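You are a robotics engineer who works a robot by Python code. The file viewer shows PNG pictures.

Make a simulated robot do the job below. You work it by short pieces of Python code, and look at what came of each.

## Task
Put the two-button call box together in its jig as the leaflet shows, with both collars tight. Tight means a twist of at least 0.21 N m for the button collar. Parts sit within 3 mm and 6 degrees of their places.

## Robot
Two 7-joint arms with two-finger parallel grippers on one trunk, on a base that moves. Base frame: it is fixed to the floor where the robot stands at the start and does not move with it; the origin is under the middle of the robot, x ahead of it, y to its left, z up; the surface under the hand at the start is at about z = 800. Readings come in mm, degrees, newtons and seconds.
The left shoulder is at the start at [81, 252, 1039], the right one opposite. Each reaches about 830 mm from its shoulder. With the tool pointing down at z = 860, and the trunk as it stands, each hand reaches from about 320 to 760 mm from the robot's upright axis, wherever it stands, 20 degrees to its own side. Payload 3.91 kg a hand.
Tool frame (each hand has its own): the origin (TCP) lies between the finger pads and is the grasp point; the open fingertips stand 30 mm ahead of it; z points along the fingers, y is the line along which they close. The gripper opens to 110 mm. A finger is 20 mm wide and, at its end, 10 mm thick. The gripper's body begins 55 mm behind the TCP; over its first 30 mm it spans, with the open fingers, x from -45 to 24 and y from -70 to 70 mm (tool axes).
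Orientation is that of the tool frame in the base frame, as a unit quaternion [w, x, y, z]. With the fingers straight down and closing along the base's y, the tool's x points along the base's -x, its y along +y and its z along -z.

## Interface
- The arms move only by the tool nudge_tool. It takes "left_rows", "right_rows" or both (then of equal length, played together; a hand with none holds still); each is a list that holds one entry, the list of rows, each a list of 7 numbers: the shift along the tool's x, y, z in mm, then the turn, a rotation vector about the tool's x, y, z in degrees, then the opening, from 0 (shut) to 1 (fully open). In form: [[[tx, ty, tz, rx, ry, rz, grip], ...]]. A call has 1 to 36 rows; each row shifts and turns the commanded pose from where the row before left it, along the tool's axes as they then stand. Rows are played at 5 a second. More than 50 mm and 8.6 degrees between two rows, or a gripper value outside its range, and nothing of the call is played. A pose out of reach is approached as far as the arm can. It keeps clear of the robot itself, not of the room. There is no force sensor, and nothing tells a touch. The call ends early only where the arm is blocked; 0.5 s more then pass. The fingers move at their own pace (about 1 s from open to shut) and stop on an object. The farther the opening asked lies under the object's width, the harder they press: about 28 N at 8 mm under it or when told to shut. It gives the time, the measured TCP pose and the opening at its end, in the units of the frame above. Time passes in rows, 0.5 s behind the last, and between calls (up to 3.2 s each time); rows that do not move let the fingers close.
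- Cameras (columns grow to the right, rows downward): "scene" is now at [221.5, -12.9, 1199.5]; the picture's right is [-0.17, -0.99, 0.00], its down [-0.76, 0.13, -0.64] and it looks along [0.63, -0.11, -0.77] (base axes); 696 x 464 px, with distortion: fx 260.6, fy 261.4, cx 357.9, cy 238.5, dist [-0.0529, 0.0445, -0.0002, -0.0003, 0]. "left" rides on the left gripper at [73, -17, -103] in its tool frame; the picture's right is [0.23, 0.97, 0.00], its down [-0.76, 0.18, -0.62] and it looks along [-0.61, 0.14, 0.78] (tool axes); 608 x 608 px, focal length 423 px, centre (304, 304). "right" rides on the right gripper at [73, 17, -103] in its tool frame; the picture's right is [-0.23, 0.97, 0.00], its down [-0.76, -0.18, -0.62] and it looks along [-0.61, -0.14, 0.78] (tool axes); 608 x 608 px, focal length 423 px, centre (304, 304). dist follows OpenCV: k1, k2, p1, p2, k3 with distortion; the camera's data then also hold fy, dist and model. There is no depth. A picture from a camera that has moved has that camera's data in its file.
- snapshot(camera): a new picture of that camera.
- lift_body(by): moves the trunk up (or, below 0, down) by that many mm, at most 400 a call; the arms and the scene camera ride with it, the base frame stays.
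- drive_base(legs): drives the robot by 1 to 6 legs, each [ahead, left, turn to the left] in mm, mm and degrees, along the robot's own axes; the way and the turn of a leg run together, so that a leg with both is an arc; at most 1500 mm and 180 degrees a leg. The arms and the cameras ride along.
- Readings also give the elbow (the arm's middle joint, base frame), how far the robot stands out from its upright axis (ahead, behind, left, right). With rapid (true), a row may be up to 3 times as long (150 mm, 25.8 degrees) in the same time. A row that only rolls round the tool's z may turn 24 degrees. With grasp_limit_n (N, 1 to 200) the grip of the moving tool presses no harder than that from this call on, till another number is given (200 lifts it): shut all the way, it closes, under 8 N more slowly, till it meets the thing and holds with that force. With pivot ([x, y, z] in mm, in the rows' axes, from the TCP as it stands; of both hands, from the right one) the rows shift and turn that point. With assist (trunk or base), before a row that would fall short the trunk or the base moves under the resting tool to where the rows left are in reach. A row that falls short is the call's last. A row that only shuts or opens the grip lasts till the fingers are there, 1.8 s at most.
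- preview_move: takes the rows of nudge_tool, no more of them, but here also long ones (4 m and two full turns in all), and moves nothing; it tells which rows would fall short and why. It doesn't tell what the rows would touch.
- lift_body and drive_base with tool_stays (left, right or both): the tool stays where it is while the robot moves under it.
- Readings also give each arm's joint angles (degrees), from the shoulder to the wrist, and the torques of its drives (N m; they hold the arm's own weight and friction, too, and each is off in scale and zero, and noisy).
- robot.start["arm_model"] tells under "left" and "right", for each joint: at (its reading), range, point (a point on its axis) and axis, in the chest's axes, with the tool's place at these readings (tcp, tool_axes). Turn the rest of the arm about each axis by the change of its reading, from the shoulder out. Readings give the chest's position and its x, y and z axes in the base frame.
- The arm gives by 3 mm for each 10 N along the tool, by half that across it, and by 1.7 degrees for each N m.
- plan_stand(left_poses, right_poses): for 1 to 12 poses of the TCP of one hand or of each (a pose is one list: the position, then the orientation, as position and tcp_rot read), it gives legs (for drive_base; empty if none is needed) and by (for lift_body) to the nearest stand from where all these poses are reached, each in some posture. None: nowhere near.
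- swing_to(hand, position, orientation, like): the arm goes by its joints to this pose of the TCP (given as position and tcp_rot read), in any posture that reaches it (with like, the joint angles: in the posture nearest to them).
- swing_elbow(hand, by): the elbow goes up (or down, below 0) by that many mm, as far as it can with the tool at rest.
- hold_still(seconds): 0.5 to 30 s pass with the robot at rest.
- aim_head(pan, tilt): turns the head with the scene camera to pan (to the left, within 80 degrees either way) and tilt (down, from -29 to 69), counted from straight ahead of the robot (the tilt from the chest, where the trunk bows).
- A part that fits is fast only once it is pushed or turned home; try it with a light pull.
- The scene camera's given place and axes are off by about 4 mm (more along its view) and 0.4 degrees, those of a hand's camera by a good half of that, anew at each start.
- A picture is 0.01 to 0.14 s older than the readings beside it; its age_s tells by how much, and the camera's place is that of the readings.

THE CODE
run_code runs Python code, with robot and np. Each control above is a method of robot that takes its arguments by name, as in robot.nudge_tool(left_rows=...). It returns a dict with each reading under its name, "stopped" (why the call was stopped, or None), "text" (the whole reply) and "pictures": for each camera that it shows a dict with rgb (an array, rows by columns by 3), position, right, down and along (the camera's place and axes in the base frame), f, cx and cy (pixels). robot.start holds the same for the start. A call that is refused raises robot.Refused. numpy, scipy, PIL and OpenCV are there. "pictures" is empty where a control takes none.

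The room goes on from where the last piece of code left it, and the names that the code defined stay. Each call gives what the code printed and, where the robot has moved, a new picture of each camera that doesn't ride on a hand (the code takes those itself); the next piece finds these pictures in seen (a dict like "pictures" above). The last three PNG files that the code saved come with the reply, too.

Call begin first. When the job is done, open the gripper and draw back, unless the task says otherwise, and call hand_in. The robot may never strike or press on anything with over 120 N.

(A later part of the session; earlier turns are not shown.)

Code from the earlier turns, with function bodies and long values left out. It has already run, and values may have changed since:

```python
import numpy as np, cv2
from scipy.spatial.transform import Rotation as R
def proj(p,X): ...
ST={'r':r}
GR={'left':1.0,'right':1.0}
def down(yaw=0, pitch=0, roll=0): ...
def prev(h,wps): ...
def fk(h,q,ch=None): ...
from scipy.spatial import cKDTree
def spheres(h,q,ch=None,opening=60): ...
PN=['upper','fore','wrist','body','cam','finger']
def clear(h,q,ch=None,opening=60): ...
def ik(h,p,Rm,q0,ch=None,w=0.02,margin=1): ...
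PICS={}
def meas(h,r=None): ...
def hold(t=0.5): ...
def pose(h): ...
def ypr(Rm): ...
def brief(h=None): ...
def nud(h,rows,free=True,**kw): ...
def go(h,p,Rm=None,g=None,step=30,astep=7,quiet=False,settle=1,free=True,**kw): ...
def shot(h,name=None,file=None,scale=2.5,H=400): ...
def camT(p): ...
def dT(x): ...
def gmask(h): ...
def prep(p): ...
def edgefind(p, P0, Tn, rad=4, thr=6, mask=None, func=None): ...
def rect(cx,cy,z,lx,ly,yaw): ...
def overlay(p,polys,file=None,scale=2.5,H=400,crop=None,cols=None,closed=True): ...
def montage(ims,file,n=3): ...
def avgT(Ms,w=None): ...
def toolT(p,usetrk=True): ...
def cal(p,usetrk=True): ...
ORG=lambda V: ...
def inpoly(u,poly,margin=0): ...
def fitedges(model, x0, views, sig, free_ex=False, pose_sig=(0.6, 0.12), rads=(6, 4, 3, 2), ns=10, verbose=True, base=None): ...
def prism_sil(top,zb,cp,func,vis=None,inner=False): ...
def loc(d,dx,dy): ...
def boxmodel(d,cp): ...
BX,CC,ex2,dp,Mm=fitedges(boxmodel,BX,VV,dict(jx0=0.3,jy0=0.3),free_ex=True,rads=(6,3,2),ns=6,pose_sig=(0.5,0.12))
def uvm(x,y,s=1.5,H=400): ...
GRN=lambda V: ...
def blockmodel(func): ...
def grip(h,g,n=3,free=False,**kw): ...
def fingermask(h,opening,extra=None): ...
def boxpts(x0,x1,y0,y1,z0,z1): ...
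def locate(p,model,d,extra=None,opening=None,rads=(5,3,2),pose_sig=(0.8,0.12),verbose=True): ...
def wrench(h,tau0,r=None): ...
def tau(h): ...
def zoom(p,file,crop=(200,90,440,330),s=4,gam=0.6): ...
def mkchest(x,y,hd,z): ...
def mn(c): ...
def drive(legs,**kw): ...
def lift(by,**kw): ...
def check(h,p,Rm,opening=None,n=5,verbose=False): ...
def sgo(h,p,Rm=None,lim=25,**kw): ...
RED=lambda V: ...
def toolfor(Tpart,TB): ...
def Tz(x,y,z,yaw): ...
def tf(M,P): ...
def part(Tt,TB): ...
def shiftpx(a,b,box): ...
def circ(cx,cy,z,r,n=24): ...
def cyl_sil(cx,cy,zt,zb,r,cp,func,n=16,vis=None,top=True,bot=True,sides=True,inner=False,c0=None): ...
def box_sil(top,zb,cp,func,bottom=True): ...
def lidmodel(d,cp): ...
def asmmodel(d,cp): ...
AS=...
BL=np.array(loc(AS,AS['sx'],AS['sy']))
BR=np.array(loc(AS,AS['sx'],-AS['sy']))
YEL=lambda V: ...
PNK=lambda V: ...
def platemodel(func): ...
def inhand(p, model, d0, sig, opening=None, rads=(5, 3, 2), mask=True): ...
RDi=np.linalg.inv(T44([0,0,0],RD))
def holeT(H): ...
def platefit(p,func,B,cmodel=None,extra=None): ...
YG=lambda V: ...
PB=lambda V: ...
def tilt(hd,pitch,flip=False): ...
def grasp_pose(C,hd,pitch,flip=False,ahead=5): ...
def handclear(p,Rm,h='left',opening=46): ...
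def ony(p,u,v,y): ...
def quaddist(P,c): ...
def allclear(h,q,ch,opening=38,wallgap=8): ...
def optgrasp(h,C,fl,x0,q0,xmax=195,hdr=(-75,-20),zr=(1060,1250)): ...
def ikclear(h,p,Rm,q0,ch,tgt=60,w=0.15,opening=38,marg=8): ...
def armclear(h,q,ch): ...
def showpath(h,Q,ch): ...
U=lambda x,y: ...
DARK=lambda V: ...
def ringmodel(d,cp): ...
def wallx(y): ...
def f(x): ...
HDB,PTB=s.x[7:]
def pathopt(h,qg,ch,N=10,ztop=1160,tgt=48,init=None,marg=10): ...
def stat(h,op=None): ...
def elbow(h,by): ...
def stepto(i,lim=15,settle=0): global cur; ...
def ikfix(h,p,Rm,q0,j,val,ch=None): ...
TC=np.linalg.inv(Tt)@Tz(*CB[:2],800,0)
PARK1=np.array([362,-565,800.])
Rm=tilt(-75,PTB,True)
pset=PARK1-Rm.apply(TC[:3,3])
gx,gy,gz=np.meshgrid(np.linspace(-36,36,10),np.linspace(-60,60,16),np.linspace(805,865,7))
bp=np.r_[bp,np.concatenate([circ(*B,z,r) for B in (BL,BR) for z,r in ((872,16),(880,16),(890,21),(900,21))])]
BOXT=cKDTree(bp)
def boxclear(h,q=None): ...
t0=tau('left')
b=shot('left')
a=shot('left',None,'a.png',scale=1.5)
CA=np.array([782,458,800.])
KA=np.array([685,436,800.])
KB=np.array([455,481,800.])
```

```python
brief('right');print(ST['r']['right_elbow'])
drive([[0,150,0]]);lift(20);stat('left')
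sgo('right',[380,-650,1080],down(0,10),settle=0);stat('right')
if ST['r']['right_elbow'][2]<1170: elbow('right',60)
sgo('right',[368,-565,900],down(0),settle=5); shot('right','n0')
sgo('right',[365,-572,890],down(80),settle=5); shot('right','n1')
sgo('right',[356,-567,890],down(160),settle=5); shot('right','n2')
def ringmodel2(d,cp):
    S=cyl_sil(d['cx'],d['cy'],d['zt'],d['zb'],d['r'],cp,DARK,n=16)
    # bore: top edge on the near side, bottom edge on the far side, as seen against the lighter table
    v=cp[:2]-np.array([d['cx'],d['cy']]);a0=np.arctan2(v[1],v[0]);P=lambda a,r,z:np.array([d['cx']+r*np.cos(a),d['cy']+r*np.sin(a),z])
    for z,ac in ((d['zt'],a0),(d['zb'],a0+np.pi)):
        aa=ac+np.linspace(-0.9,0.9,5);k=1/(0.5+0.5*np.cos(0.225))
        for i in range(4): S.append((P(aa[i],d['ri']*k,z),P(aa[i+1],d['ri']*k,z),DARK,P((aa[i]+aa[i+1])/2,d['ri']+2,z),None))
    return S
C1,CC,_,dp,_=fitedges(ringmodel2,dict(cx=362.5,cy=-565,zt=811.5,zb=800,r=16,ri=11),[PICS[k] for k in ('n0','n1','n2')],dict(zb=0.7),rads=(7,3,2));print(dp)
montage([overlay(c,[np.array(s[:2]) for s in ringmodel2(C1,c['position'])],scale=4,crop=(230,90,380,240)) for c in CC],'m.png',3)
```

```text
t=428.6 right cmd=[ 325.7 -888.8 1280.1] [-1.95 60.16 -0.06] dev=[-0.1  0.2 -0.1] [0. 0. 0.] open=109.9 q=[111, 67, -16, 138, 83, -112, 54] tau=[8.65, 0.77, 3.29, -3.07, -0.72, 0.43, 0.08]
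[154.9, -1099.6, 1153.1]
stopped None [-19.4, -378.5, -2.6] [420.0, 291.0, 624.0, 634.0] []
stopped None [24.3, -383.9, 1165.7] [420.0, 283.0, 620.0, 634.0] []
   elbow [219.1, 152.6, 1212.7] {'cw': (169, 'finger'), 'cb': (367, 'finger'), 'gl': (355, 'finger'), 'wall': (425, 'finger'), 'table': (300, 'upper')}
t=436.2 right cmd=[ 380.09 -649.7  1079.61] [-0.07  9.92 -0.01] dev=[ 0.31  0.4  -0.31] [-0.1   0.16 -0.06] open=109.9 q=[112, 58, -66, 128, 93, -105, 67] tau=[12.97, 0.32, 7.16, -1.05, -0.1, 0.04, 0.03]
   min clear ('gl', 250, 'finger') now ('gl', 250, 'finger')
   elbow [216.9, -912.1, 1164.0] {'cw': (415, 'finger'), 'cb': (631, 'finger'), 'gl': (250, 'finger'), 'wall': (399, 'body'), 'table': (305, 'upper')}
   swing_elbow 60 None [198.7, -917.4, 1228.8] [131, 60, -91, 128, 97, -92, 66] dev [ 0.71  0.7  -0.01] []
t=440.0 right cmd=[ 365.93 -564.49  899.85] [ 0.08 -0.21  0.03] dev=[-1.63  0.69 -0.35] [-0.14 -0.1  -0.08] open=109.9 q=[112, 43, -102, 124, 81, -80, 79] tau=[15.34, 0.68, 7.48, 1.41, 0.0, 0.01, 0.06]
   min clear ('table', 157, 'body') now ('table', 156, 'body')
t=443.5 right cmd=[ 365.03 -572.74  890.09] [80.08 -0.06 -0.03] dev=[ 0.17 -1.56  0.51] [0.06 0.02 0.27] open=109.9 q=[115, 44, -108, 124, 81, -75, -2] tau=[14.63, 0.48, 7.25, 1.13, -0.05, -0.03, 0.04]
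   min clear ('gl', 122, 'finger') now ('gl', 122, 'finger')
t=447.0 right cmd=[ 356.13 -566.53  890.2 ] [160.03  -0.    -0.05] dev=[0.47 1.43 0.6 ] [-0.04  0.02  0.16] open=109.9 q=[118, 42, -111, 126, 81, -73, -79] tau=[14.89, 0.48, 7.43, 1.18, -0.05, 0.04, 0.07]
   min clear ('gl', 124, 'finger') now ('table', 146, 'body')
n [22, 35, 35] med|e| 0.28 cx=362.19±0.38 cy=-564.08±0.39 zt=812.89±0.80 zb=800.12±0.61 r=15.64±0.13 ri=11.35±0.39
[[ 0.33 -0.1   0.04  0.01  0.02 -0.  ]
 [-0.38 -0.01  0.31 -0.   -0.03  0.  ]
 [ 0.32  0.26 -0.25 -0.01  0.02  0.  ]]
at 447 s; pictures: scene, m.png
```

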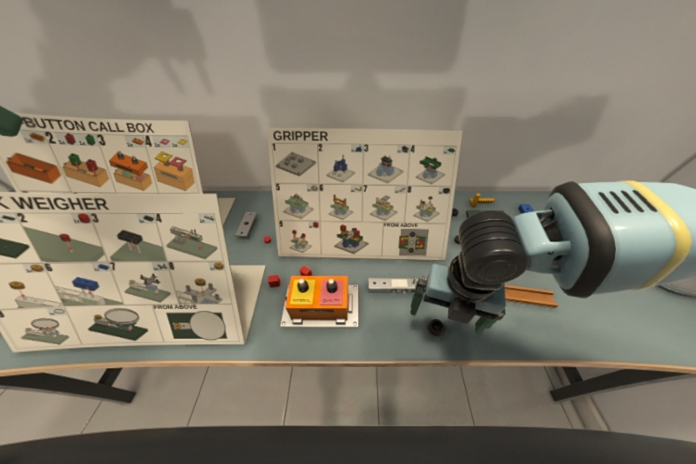

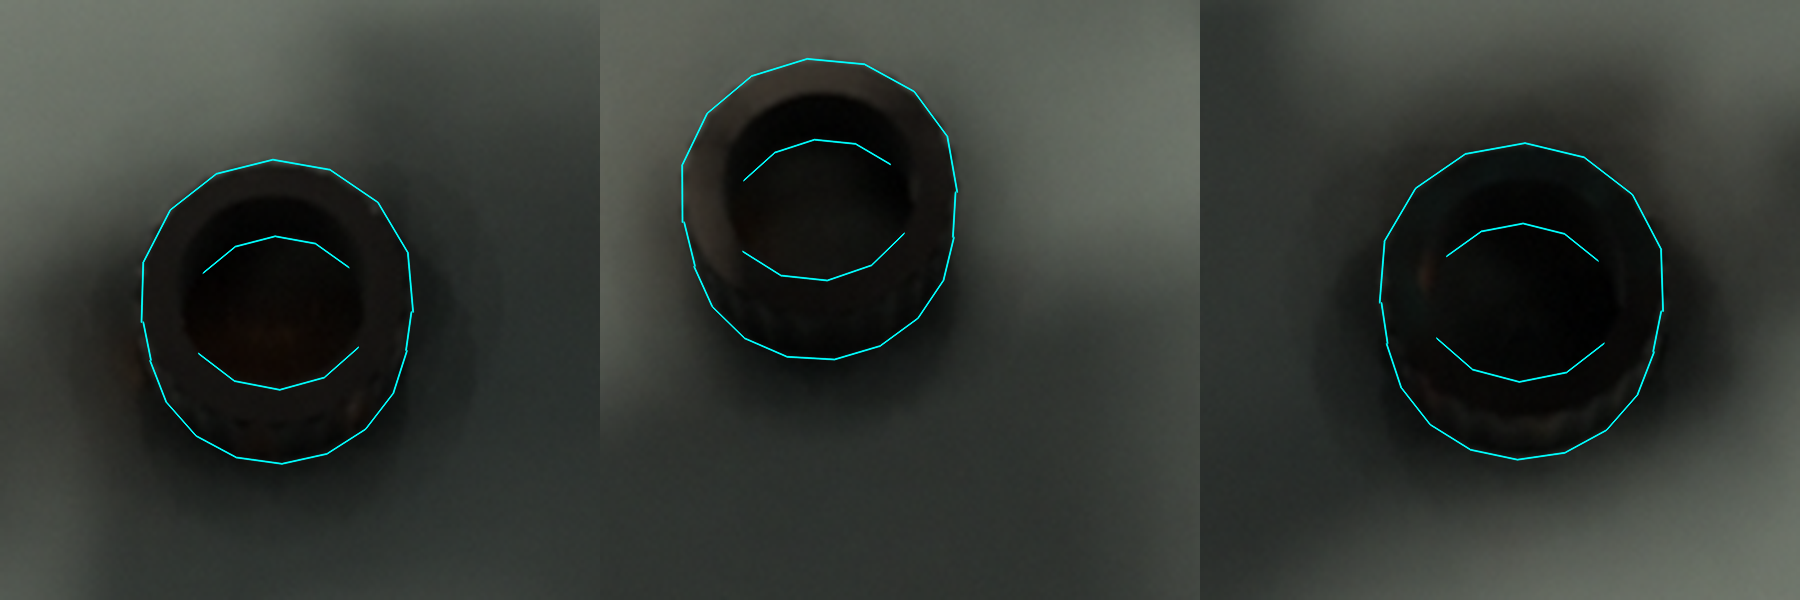

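```python
Rc=down(177)
sgo('right',[C1['cx'],C1['cy'],860],Rc,g=46/110,settle=4,step=12);a=shot('right')
Tt,c=locate(a,ringmodel,C1);off=Tt[:3,3]-pose('right')[0]
t0=tau('right')
go('right',np.array([C1['cx'],C1['cy'],833])-off*0.6,step=6,settle=4);a=shot('right');print(wrench('right',t0))
Tt,c=locate(a,ringmodel,C1)
im=overlay(dict(c,rgb=(255*(a['rgb']/255.)**0.6).astype(np.uint8)),[np.array(s[:2]) for s in ringmodel(C1,c['position'])],'a.png',scale=4,crop=(180,140,440,340))
```

```text
t=448.5 right cmd=[ 362.25 -564.47  860.09] [176.97  -0.01   0.03] dev=[ 0.05 -1.53  0.61] [ 0.03 -0.11 -0.18] open=46.5 q=[116, 41, -113, 123, 78, -71, -96] tau=[15.34, 0.27, 7.39, 1.34, -0.07, 0.03, 0.13]
   min clear ('table', 117, 'body') now ('table', 118, 'body')
n [37] med|e| 0.32 dummy=0.00±1.00
tool by vision [ 362.3  -565.45  861.79] [176.88  -0.1   -0.01] minus cmd [ 0.04 -0.98  1.7 ]
t=450.4 right cmd=[ 362.16 -563.45  832.22] [176.95  -0.01   0.02] dev=[-0.16  0.05  1.38] [ 0.01 -0.1  -0.16] open=46.5 q=[112, 40, -114, 121, 75, -69, -95] tau=[15.46, 0.81, 7.31, 1.74, -0.11, 0.02, 0.05]
[-0.05 -0.15  0.28]
n [38] med|e| 0.33 dummy=0.00±1.00
tool by vision [ 361.48 -564.7   833.94] [176.9   -0.1   -0.02] minus cmd [-0.68 -1.25  1.72]
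at 450 s; pictures: scene, a.png
```

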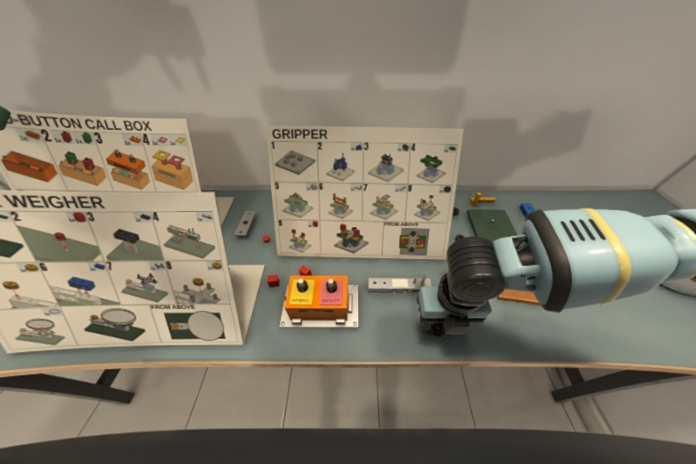

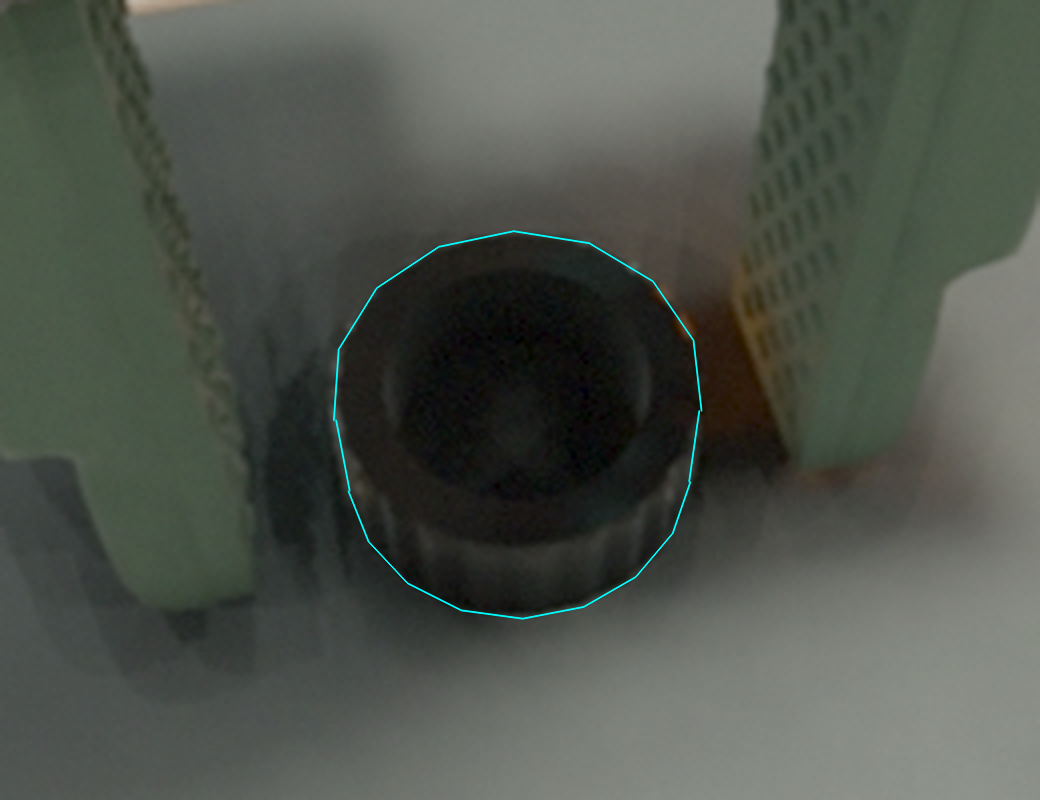

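```python
go('right',pose('right')[0]+[0.6,0.6,-0.7],settle=2)
grip('right',35/110,2);grip('right',0,4,grasp_limit_n=12)
a=shot('right','n3');Tt,c=locate(a,ringmodel,C1)
TC=np.linalg.inv(Tt)@Tz(C1['cx'],C1['cy'],800.1,0);print('collar bottom in tool',TC[:3,3])
go('right',pose('right')[0]+[0,0,20],step=8,settle=0)
sgo('right',[365,-560,950],settle=3);b=shot('right','n4')
HC,c=inhand(b,ringmodel2,dict(cx=0,cy=0,zt=-TC[2,3]+12.8,zb=-TC[2,3],r=15.64,ri=11.2),dict(zb=0.7,zt=0.7,r=0.1,ri=0.3))
im1=overlay(dict(c,rgb=(255*(b['rgb']/255.)**0.6).astype(np.uint8)),[np.array(s[:2]) for s in ringmodel2(HC,c['position'])],scale=4,crop=(200,140,420,340))
NR=lambda V:-V[...,0]
def asm2(d,cp):
    S=box_sil(rect(d['cx'],d['cy'],d['zt'],d['bx'],d['by'],d['yaw']),d['zb'],cp,ORG,bottom=False)
    for s in d.get('bl',(1,-1)) if isinstance(d.get('bl',()),tuple) else ():
        X,Y=loc(d,d['sx'],s*d['sy'])
        st=lambda c,P,X=X,Y=Y:~inpoly(P,cv2.convexHull(proj(c,np.r_[circ(X,Y,d['zt']+16,6),circ(X,Y,d['zt']+29,6)]).astype(np.float32))[:,0],-3)
        S+=cyl_sil(X,Y,d['zt']+15.9,d['zt']+1.7,d['rb'],cp,NR,vis=st)
    top=rect(d['cx'],d['cy'],d['zt'],d['bx'],d['by'],d['yaw']);bot=top.copy();bot[:,2]=804.5
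    vis2=lambda c,P:~inpoly(P,cv2.convexHull(proj(c,np.r_[top,bot]).astype(np.float32))[:,0],-5)
    J=rect(BX['cx'],BX['cy']-0.1,BX['zj'],BX['jx'],BX['jy'],BX['yaw'])
    for i in range(4): S.append((J[i],J[(i+1)%4],None,J.mean(0),vis2))
    return S
sgo('right',[*BR,950],settle=0)
sgo('right',[*BR,930],step=8,settle=5);b=shot('right','n5')
HCM=[np.r_[circ(0,0,19,17),circ(0,0,34,17)].tolist()]
Tt,c=locate(b,asm2,AS,HCM)
montage([im1,overlay(c,[np.array(s[:2]) for s in asm2(AS,c['position'])],scale=2)],'m.png',2)
```

```text
t=451.1 right cmd=[ 362.84 -562.96  831.73] [176.93  -0.02   0.02] dev=[ 0.26 -0.74  1.47] [ 0.02 -0.09 -0.14] open=46.5 q=[112, 40, -114, 121, 75, -69, -95] tau=[15.21, 0.01, 7.3, 1.72, -0.11, 0.03, 0.08]
t=451.9 right cmd=[ 362.84 -562.96  831.73] [176.93  -0.02   0.02] dev=[ 0.16 -0.64  1.37] [ 0.02 -0.09 -0.14] open=35.5 q=[112, 40, -114, 121, 75, -69, -95] tau=[15.39, 0.61, 7.39, 1.55, -0.08, 0.0, 0.04]
t=453.3 right cmd=[ 362.84 -562.96  831.73] [176.93  -0.02   0.02] dev=[-0.44  0.06  0.07] [-0.1  -0.09 -0.14] open=31.0 q=[112, 40, -114, 121, 75, -69, -95] tau=[15.09, 0.27, 7.26, 1.57, -0.07, 0.01, 0.04]
n [26] med|e| 0.23 dummy=0.00±1.00
tool by vision [ 362.49 -563.94  832.58] [176.86  -0.11   0.02] minus cmd [-0.35 -0.98  0.86]
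collar bottom in tool [-0.36  0.14 32.48]
t=454.3 right cmd=[ 362.8  -562.95  851.63] [176.92  -0.03   0.03] dev=[-0.4   0.25 -0.73] [-0.09 -0.09 -0.13] open=31.0 q=[114, 41, -113, 122, 77, -71, -95] tau=[15.59, 0.78, 7.43, 1.56, -0.01, -0.08, 0.02]
t=455.7 right cmd=[ 364.91 -560.09  950.1 ] [176.91  -0.03   0.03] dev=[-0.81 -0.81  0.9 ] [-0.09 -0.08 -0.12] open=31.0 q=[126, 43, -106, 126, 91, -78, -97] tau=[14.59, -0.11, 7.19, -0.17, -0.17, 0.09, 0.04]
   min clear ('table', 128, 'body') now ('gl', 177, 'cam')
n [45] med|e| 0.21 cx=0.38±0.26 cy=0.05±0.11 zt=-19.83±0.43 zb=-31.92±0.57 r=15.69±0.09 ri=11.47±0.13
t=457.9 right cmd=[ 429.79 -351.65  949.88] [176.87  -0.03   0.04] dev=[ 0.81 -1.35 -0.68] [ 0.04 -0.09 -0.07] open=31.0 q=[121, 4, -101, 91, 96, -80, -94] tau=[18.9, 1.31, 8.47, -0.63, -0.05, -0.02, 0.06]
   min clear ('cw', 110, 'body') now ('cw', 110, 'body')
t=459.6 right cmd=[ 429.73 -351.51  930.17] [176.84  -0.04   0.02] dev=[ 1.07 -0.19  1.13] [-0.09 -0.08 -0.04] open=31.0 q=[119, 4, -102, 91, 94, -78, -94] tau=[18.79, 0.86, 8.31, -0.26, -0.1, 0.01, 0.04]
   min clear ('cw', 108, 'body') now ('cw', 109, 'body')
n [90] med|e| 0.18 dummy=0.00±1.00
tool by vision [ 429.14 -350.94  930.5 ] [176.94  -0.23  -0.04] minus cmd [-0.59  0.57  0.33]
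at 460 s; pictures: scene
```

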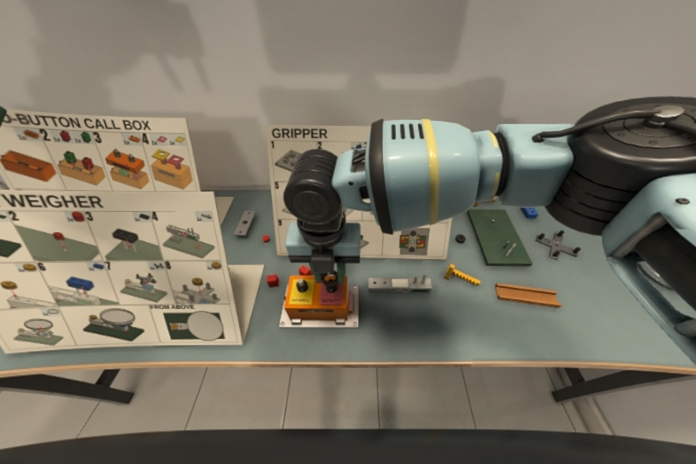

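View /workdir/runs/start0/m.png

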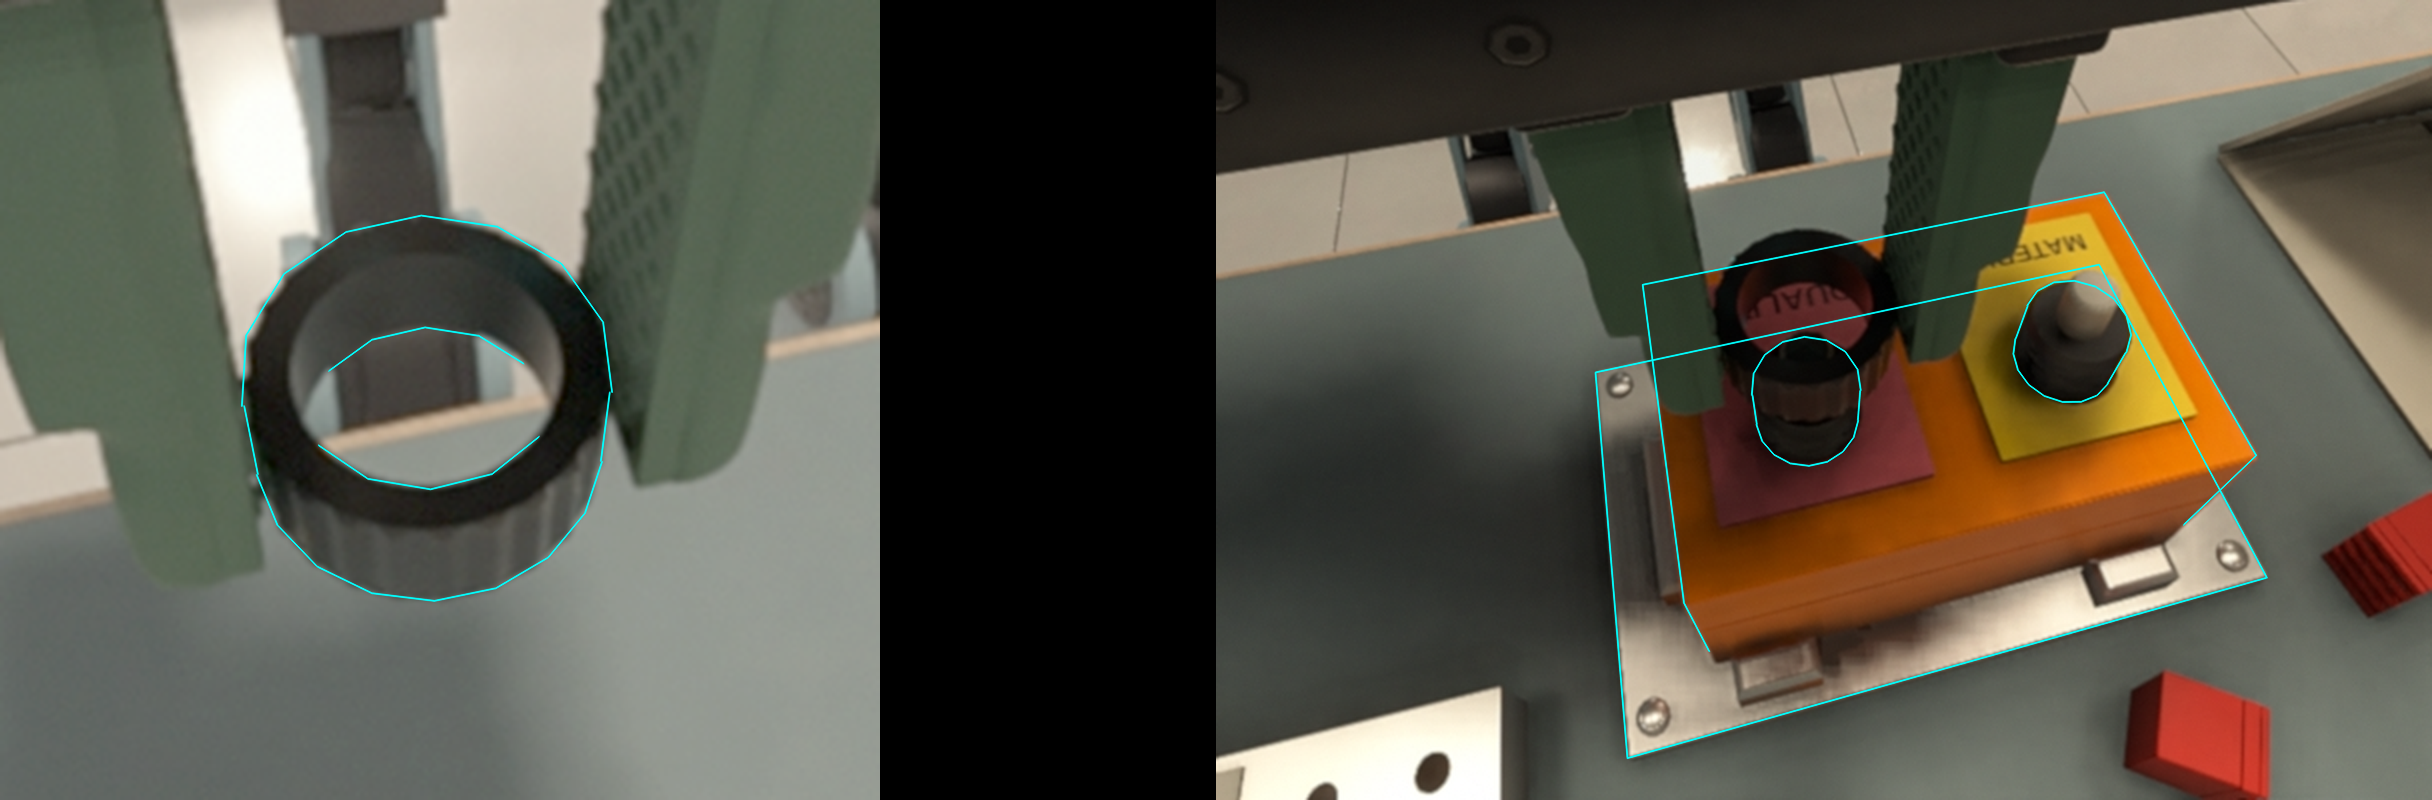

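```python
TC=RDi@Tz(HC['cx'],HC['cy'],-32.2,0)
def collarpos(Tt): return (Tt@TC)[:3,3]
off=collarpos(Tt)-pose('right')[0]
go('right',np.array([*BR,883.5])-off,step=5,settle=5);b=shot('right')
Tt,c=locate(b,asm2,AS,HCM);pp=collarpos(Tt);print(pp,BR)
p0=pose('right')[0]+np.r_[BR-pp[:2],0]*0.8;zoff=pp[2]-pose('right')[0][2]
go('right',p0,settle=3);t0=tau('right');ims=[zoom(shot('right'),None,crop=(200,140,420,340),s=2.5)]
for dz in (2,3.5,5,6.5,8,9.5,11,12.5,14,15.5,17):
    go('right',p0-[0,0,dz],step=2,settle=3,free=False,quiet=True);b=shot('right');F=wrench('right',t0)
    Tt,c=locate(b,asm2,AS,HCM,verbose=False);print(dz,'cmd bottom',round(p0[2]-dz+zoff,1),'vision',collarpos(Tt),'meas z',meas('right')[0][2],'F',F,'t7',tau('right')[6])
    ims.append(zoom(b,None,crop=(200,140,420,340),s=2.5))
    if F[2]<-3: break
montage(ims[-6:],'m.png',3)
```

```text
t=461.3 right cmd=[ 430.31 -352.03  915.4 ] [176.84  -0.04   0.02] dev=[-0.41 -0.27  0.3 ] [-0.09 -0.07 -0.05] open=31.0 q=[118, 4, -103, 90, 93, -77, -94] tau=[18.63, 0.83, 8.33, -0.37, -0.1, -0.02, 0.04]
n [87] med|e| 0.23 dummy=0.00±1.00
tool by vision [ 429.12 -350.95  916.04] [176.93  -0.27  -0.02] minus cmd [-1.19  1.08  0.64]
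[ 428.89 -350.98  883.83] [ 429.52 -351.46]
t=462.2 right cmd=[ 430.69 -352.42  915.41] [176.85  -0.05   0.03] dev=[-1.09 -0.18  0.19] [-0.09 -0.07 -0.06] open=31.0 q=[118, 4, -103, 91, 93, -77, -94] tau=[18.61, 0.61, 8.04, -0.33, -0.08, 0.01, 0.05]
2 cmd bottom 881.8 vision [ 429.86 -352.04  881.78] meas z 913.8 F [-0.15  0.23  0.27] t7 0.08
3.5 cmd bottom 880.3 vision [ 429.59 -351.78  881.12] meas z 913.1 F [ 0.23 -0.38 -1.07] t7 0.07
5 cmd bottom 878.8 vision [ 429.47 -351.43  879.07] meas z 911.3 F [-0.01 -0.32  0.09] t7 0.05
6.5 cmd bottom 877.3 vision [ 429.48 -351.42  877.04] meas z 908.6 F [-0.08 -0.05  0.26] t7 0.05
8 cmd bottom 875.8 vision [ 429.5  -351.4   875.56] meas z 908.5 F [-0.31  0.07  0.04] t7 0.04
9.5 cmd bottom 874.3 vision [ 429.43 -351.4   874.5 ] meas z 906.0 F [-0.17 -0.04 -0.32] t7 0.05
11 cmd bottom 872.8 vision [ 429.51 -351.3   873.09] meas z 904.2 F [-0.23  0.05  0.21] t7 0.06
12.5 cmd bottom 871.3 vision [ 429.33 -351.11  871.75] meas z 904.0 F [-0.05  0.18 -1.38] t7 0.05
14 cmd bottom 869.8 vision [ 429.34 -351.1   871.73] meas z 904.0 F [ 0.15  0.48 -5.25] t7 0.03
at 471 s; pictures: scene, m.png
```

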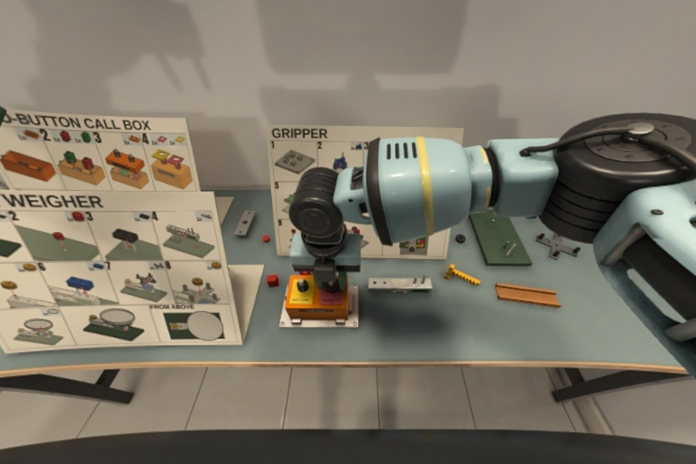

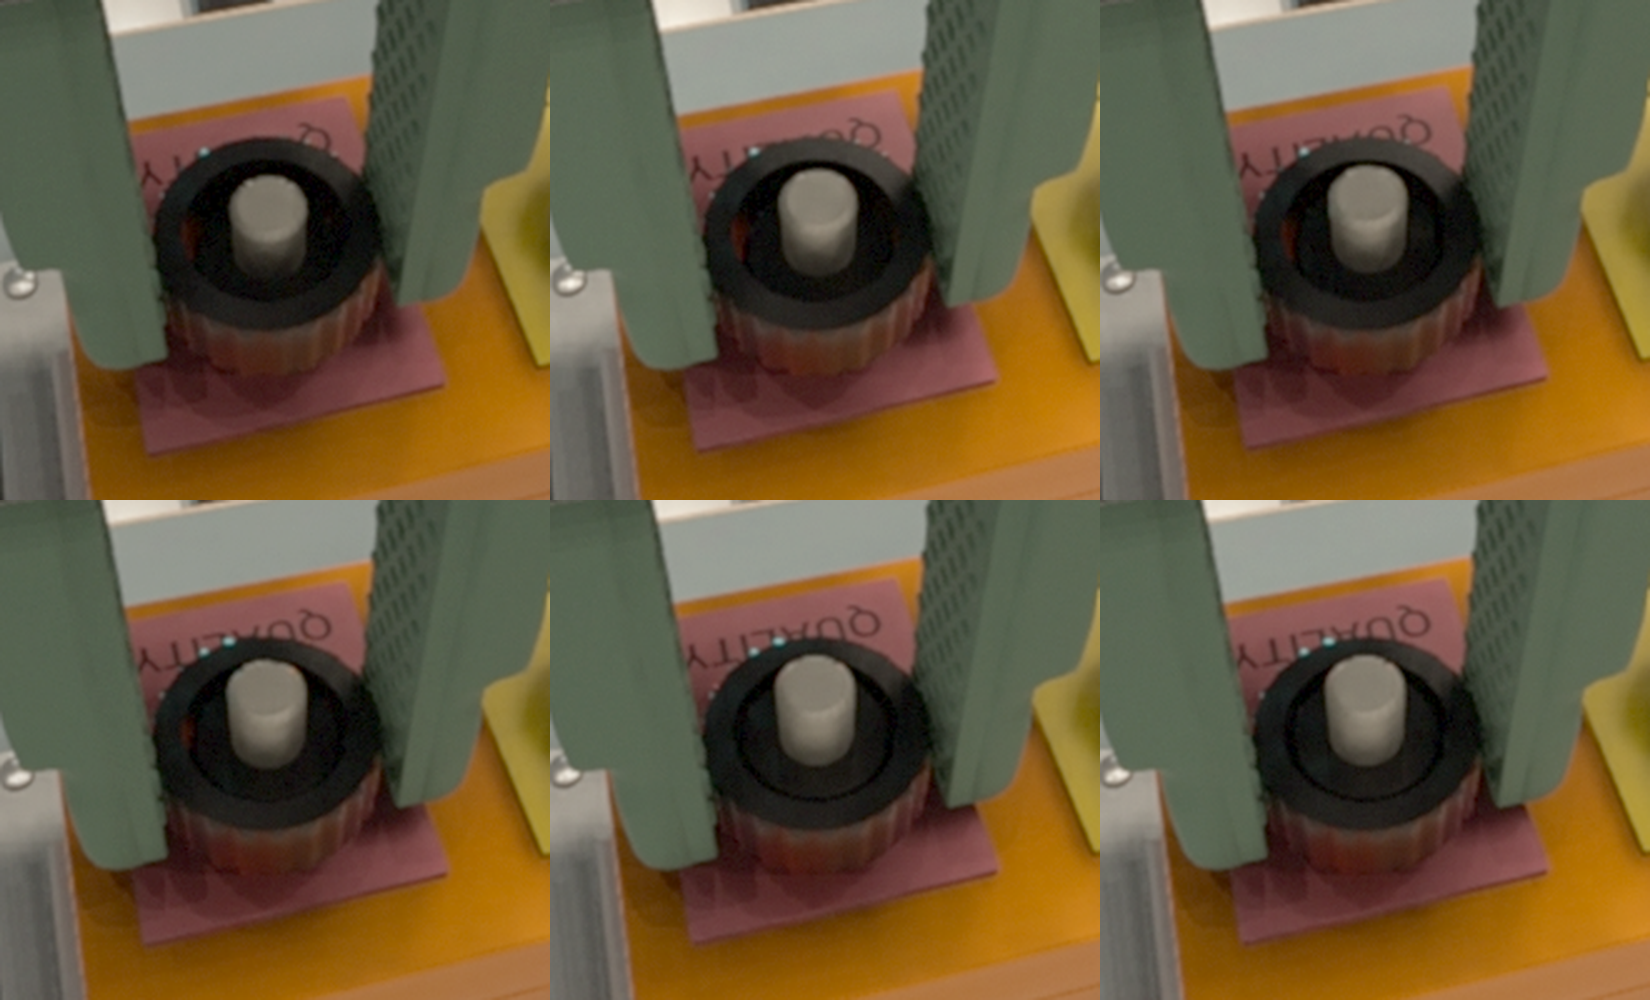

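```python
def twist(h,deg,dz=0,per=10,settle=2,piv=(0,0),g=None):
    # roll about the vertical through the pivot (tool x,y); deg>0 is clockwise from above
    p,Rm=pose(h);g=GR[h] if g is None else g;c=p+Rm.apply([piv[0],piv[1],0]);n=max(1,int(np.ceil(abs(deg)/per)));rows=[];pa,Ra=p,Rm
    for i in range(1,n+1):
        Z=R.from_euler('z',-deg*i/n,degrees=True);pb=c+Z.apply(p-c)+[0,0,dz*i/n];Rb=Z*Rm
        rv=(Ra.inv()*Rb).as_rotvec(degrees=True)
        rows.append([*map(float,Ra.inv().apply(pb-pa)),*map(float,rv),float(g)]);pa,Ra=pb,Rb
    return nud(h,rows+[[0,0,0,0,0,0,float(g)]]*settle,free=False)
def t7(h='right',n=1):
    v=[tau(h)[6]]
    for i in range(n-1): hold(0.5);v.append(tau(h)[6])
    return float(np.mean(v))
def log(tag,vis=True,ref=None):
    b=shot('right');F=wrench('right',t0);s=''
    if vis:
        Tt,c=locate(b,asm2,AS,HCM,verbose=False);s=f'vision {collarpos(Tt)}'
    print(tag,'yaw',ypr(pose('right')[1])[0].round(1),'lag',(meas('right')[1]*pose('right')[1].inv()).as_rotvec(degrees=True)[2].round(2),'cmdz',pose('right')[0][2].round(1),'measz',meas('right')[0][2],s,'F',F,'t7',tau('right')[6],'open',ST['r']['right_opening'])
    return b
PIV=(TC[0,3],TC[1,3]);ims=[]
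for k in range(6):
    twist('right',30,dz=-0.1,per=7.5,piv=PIV);b=log(k);ims.append(zoom(b,None,crop=(200,140,420,340),s=2.5))
    if abs(tau('right')[6])>0.3 or abs(wrench('right',t0)).max()>12: break
montage(ims,'m.png',3)
```

```text
0 yaw 146.9 lag 0.26 cmdz 901.3 measz 903.9 vision [ 429.88 -351.75  871.96] F [ 0.46  0.62 -5.04] t7 0.07 open 31.0
1 yaw 116.9 lag 0.31 cmdz 901.2 measz 903.8 vision [ 430.06 -351.53  870.52] F [ 0.23  0.28 -2.99] t7 0.07 open 31.0
2 yaw 86.9 lag 0.15 cmdz 901.1 measz 903.6 vision [ 429.62 -351.03  870.17] F [-0.86 -0.12 -5.38] t7 0.09 open 31.0
3 yaw 56.9 lag 0.28 cmdz 901.0 measz 902.4 vision [ 429.85 -351.47  870.42] F [-0.08  0.5  -3.41] t7 0.1 open 31.0
4 yaw 26.9 lag 0.22 cmdz 900.9 measz 902.3 vision [ 429.48 -351.34  870.67] F [ 0.17  0.58 -3.88] t7 0.12 open 30.9
5 yaw -3.1 lag 0.51 cmdz 900.8 measz 902.5 vision [ 429.31 -351.66  870.62] F [-1.92  0.09 -3.49] t7 0.07 open 30.9
at 478 s; pictures: scene, m.png
```

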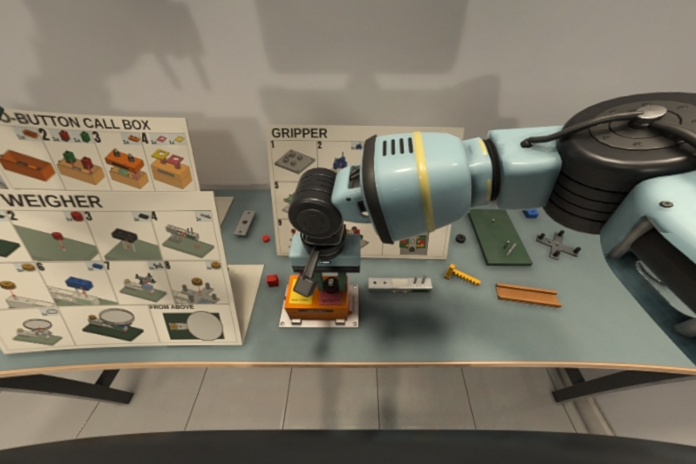

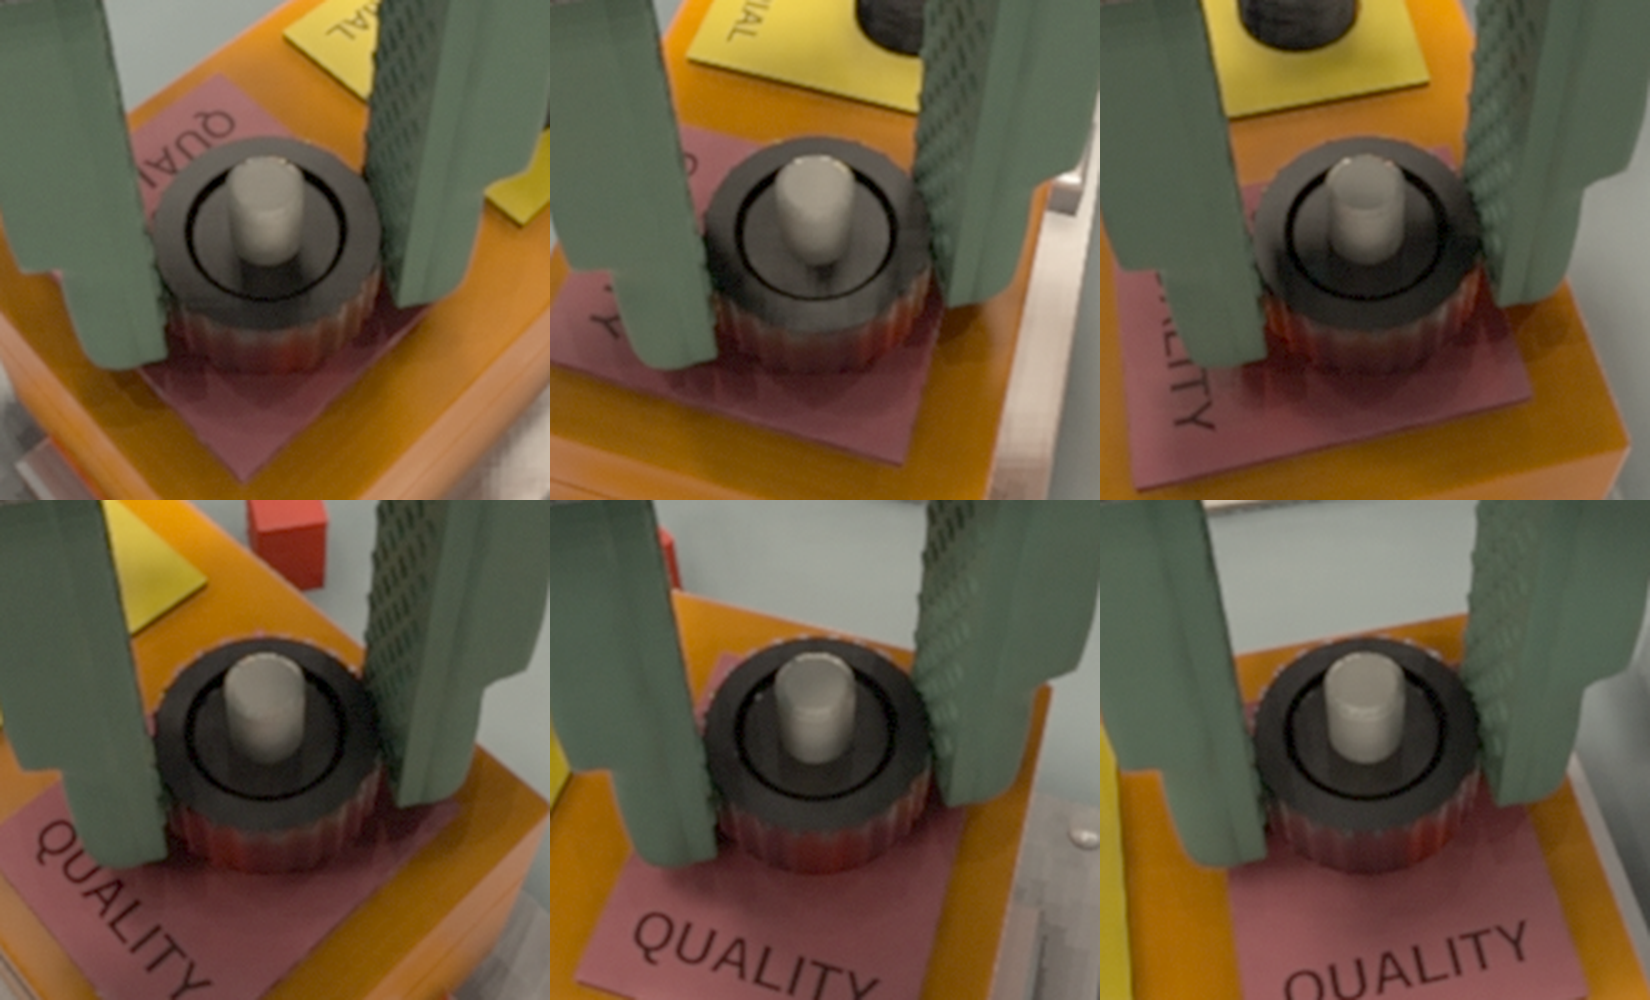

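```python
import inspect
print(pose('right')); print(meas('right'))
```

```text
(array([ 430.05, -352.48,  900.8 ]), Rotation.from_matrix(array([[-1.  ,  0.05, -0.  ],
                            [ 0.05,  1.  ,  0.  ],
                            [ 0.  ,  0.  , -1.  ]])))
(array([ 429.7, -351.8,  902.5]), Rotation.from_matrix(array([[-1.  ,  0.05,  0.  ],
                            [ 0.05,  1.  ,  0.  ],
                            [ 0.  ,  0.  , -1.  ]])))
at 478 s; pictures: none, as the robot has not moved
```

```python
print(GR, PIV)
grip('right',41/110,n=3)
p,Rm=pose('right')
go('right',p+[0,0,1.7],Rm,free=False)
b=shot('right','rel1','a.png'); print(meas('right')[0], tau('right'), wrench('right',t0))
```

```text
{'left': 0.41818181818181815, 'right': 0.0} (np.float64(-0.38100743015982064), np.float64(0.05477493292830725))
t=479.6 right cmd=[ 430.05 -352.48  900.8 ] [-3.15 -0.05  0.03] dev=[-2.05  0.58  1.  ] [-0.03 -0.04  0.51] open=41.3 q=[120, 3, -108, 90, 96, -72, 86] tau=[18.45, 1.34, 7.95, -0.67, -0.06, -0.01, 0.03]
t=480.1 right cmd=[ 430.05 -352.48  902.5 ] [-3.15 -0.05  0.03] dev=[-0.85  0.88  0.4 ] [-0.03 -0.04  0.51] open=41.3 q=[120, 3, -108, 90, 96, -72, 86] tau=[18.25, 0.96, 8.27, -0.36, -0.05, 0.03, 0.04]
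[ 429.2 -351.6  902.9] [18.25  0.96  8.27 -0.36 -0.05  0.03  0.04] [-0.09  0.09  0.09]
at 480 s; pictures: scene, a.png
```

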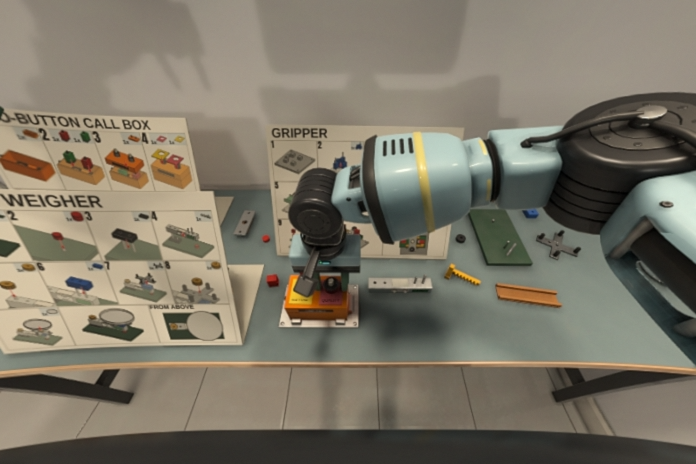

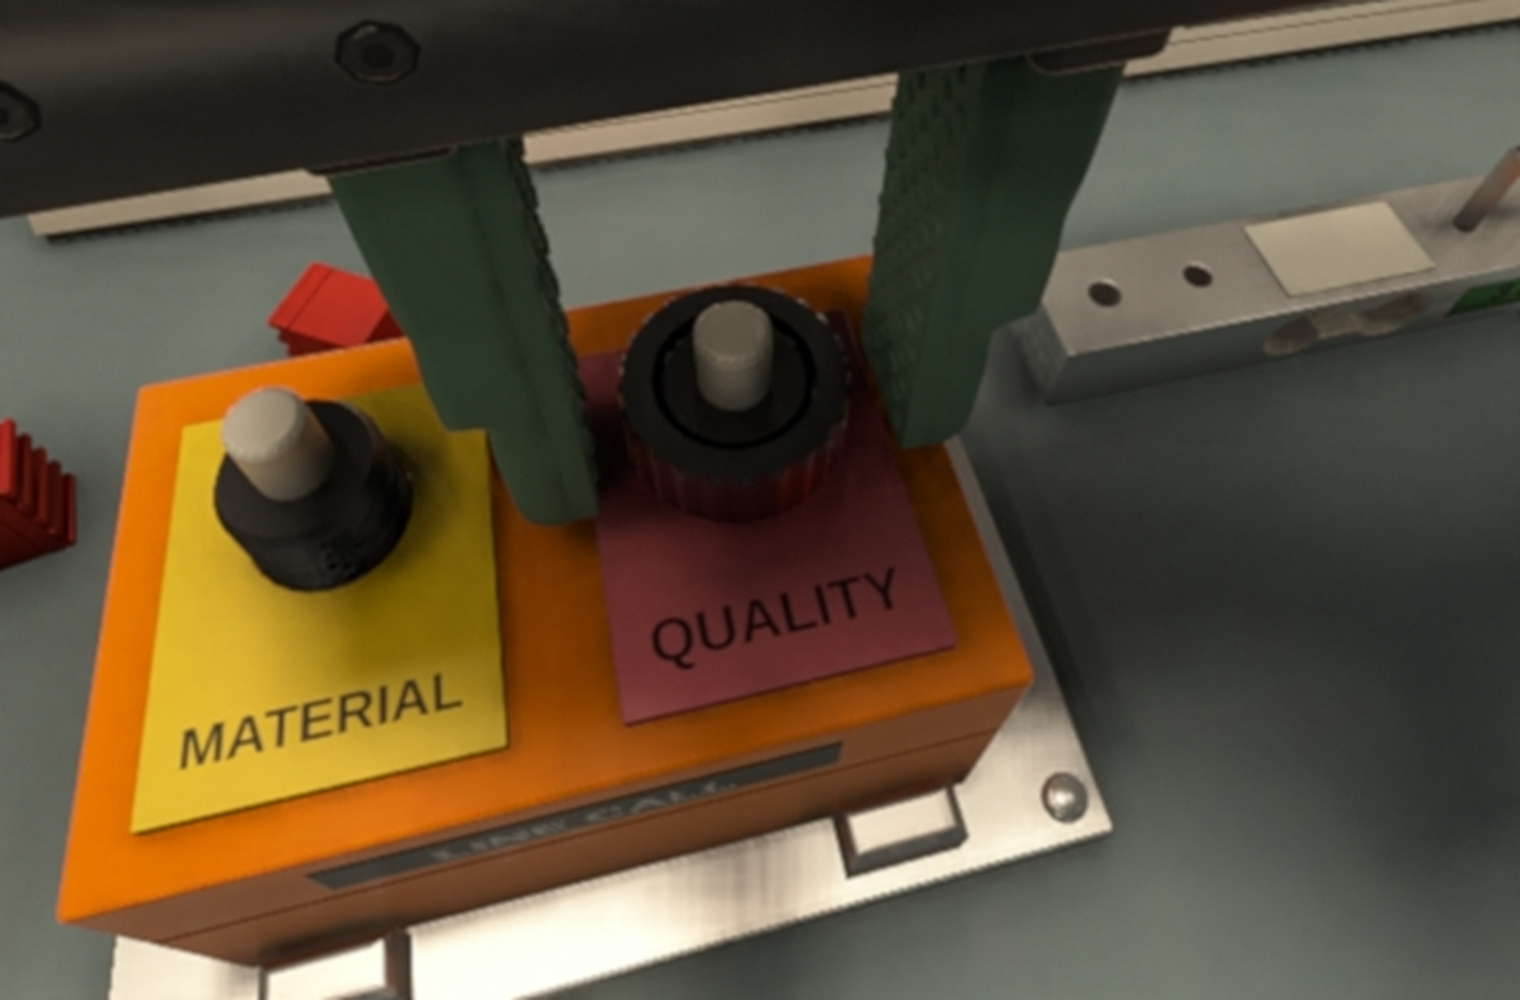

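```python
def yawof(h): 
    return ypr(pose(h)[1])[0]
twist('right',-180,dz=-2.0,per=15,settle=2,piv=PIV); brief('right')
b=shot('right','rel2','a.png')
Tt,c=locate(b,asm2,AS,None,verbose=True); print(collarpos(Tt))
```

```text
t=483.0 right cmd=[ 430.81 -352.41  900.5 ] [176.85  -0.05   0.03] dev=[-0.71 -1.09  1.4 ] [-0.31  0.28  0.05] open=41.3 q=[117, 4, -104, 90, 92, -76, -94] tau=[17.98, 0.94, 8.21, 0.0, -0.11, 0.04, 0.11]
n [79] med|e| 0.29 dummy=0.00±1.00
tool by vision [ 428.11 -351.42  901.24] [177.14   0.02   0.29] minus cmd [-2.71  0.99  0.74]
[ 427.7  -351.62  869.04]
at 483 s; pictures: scene, a.png
```

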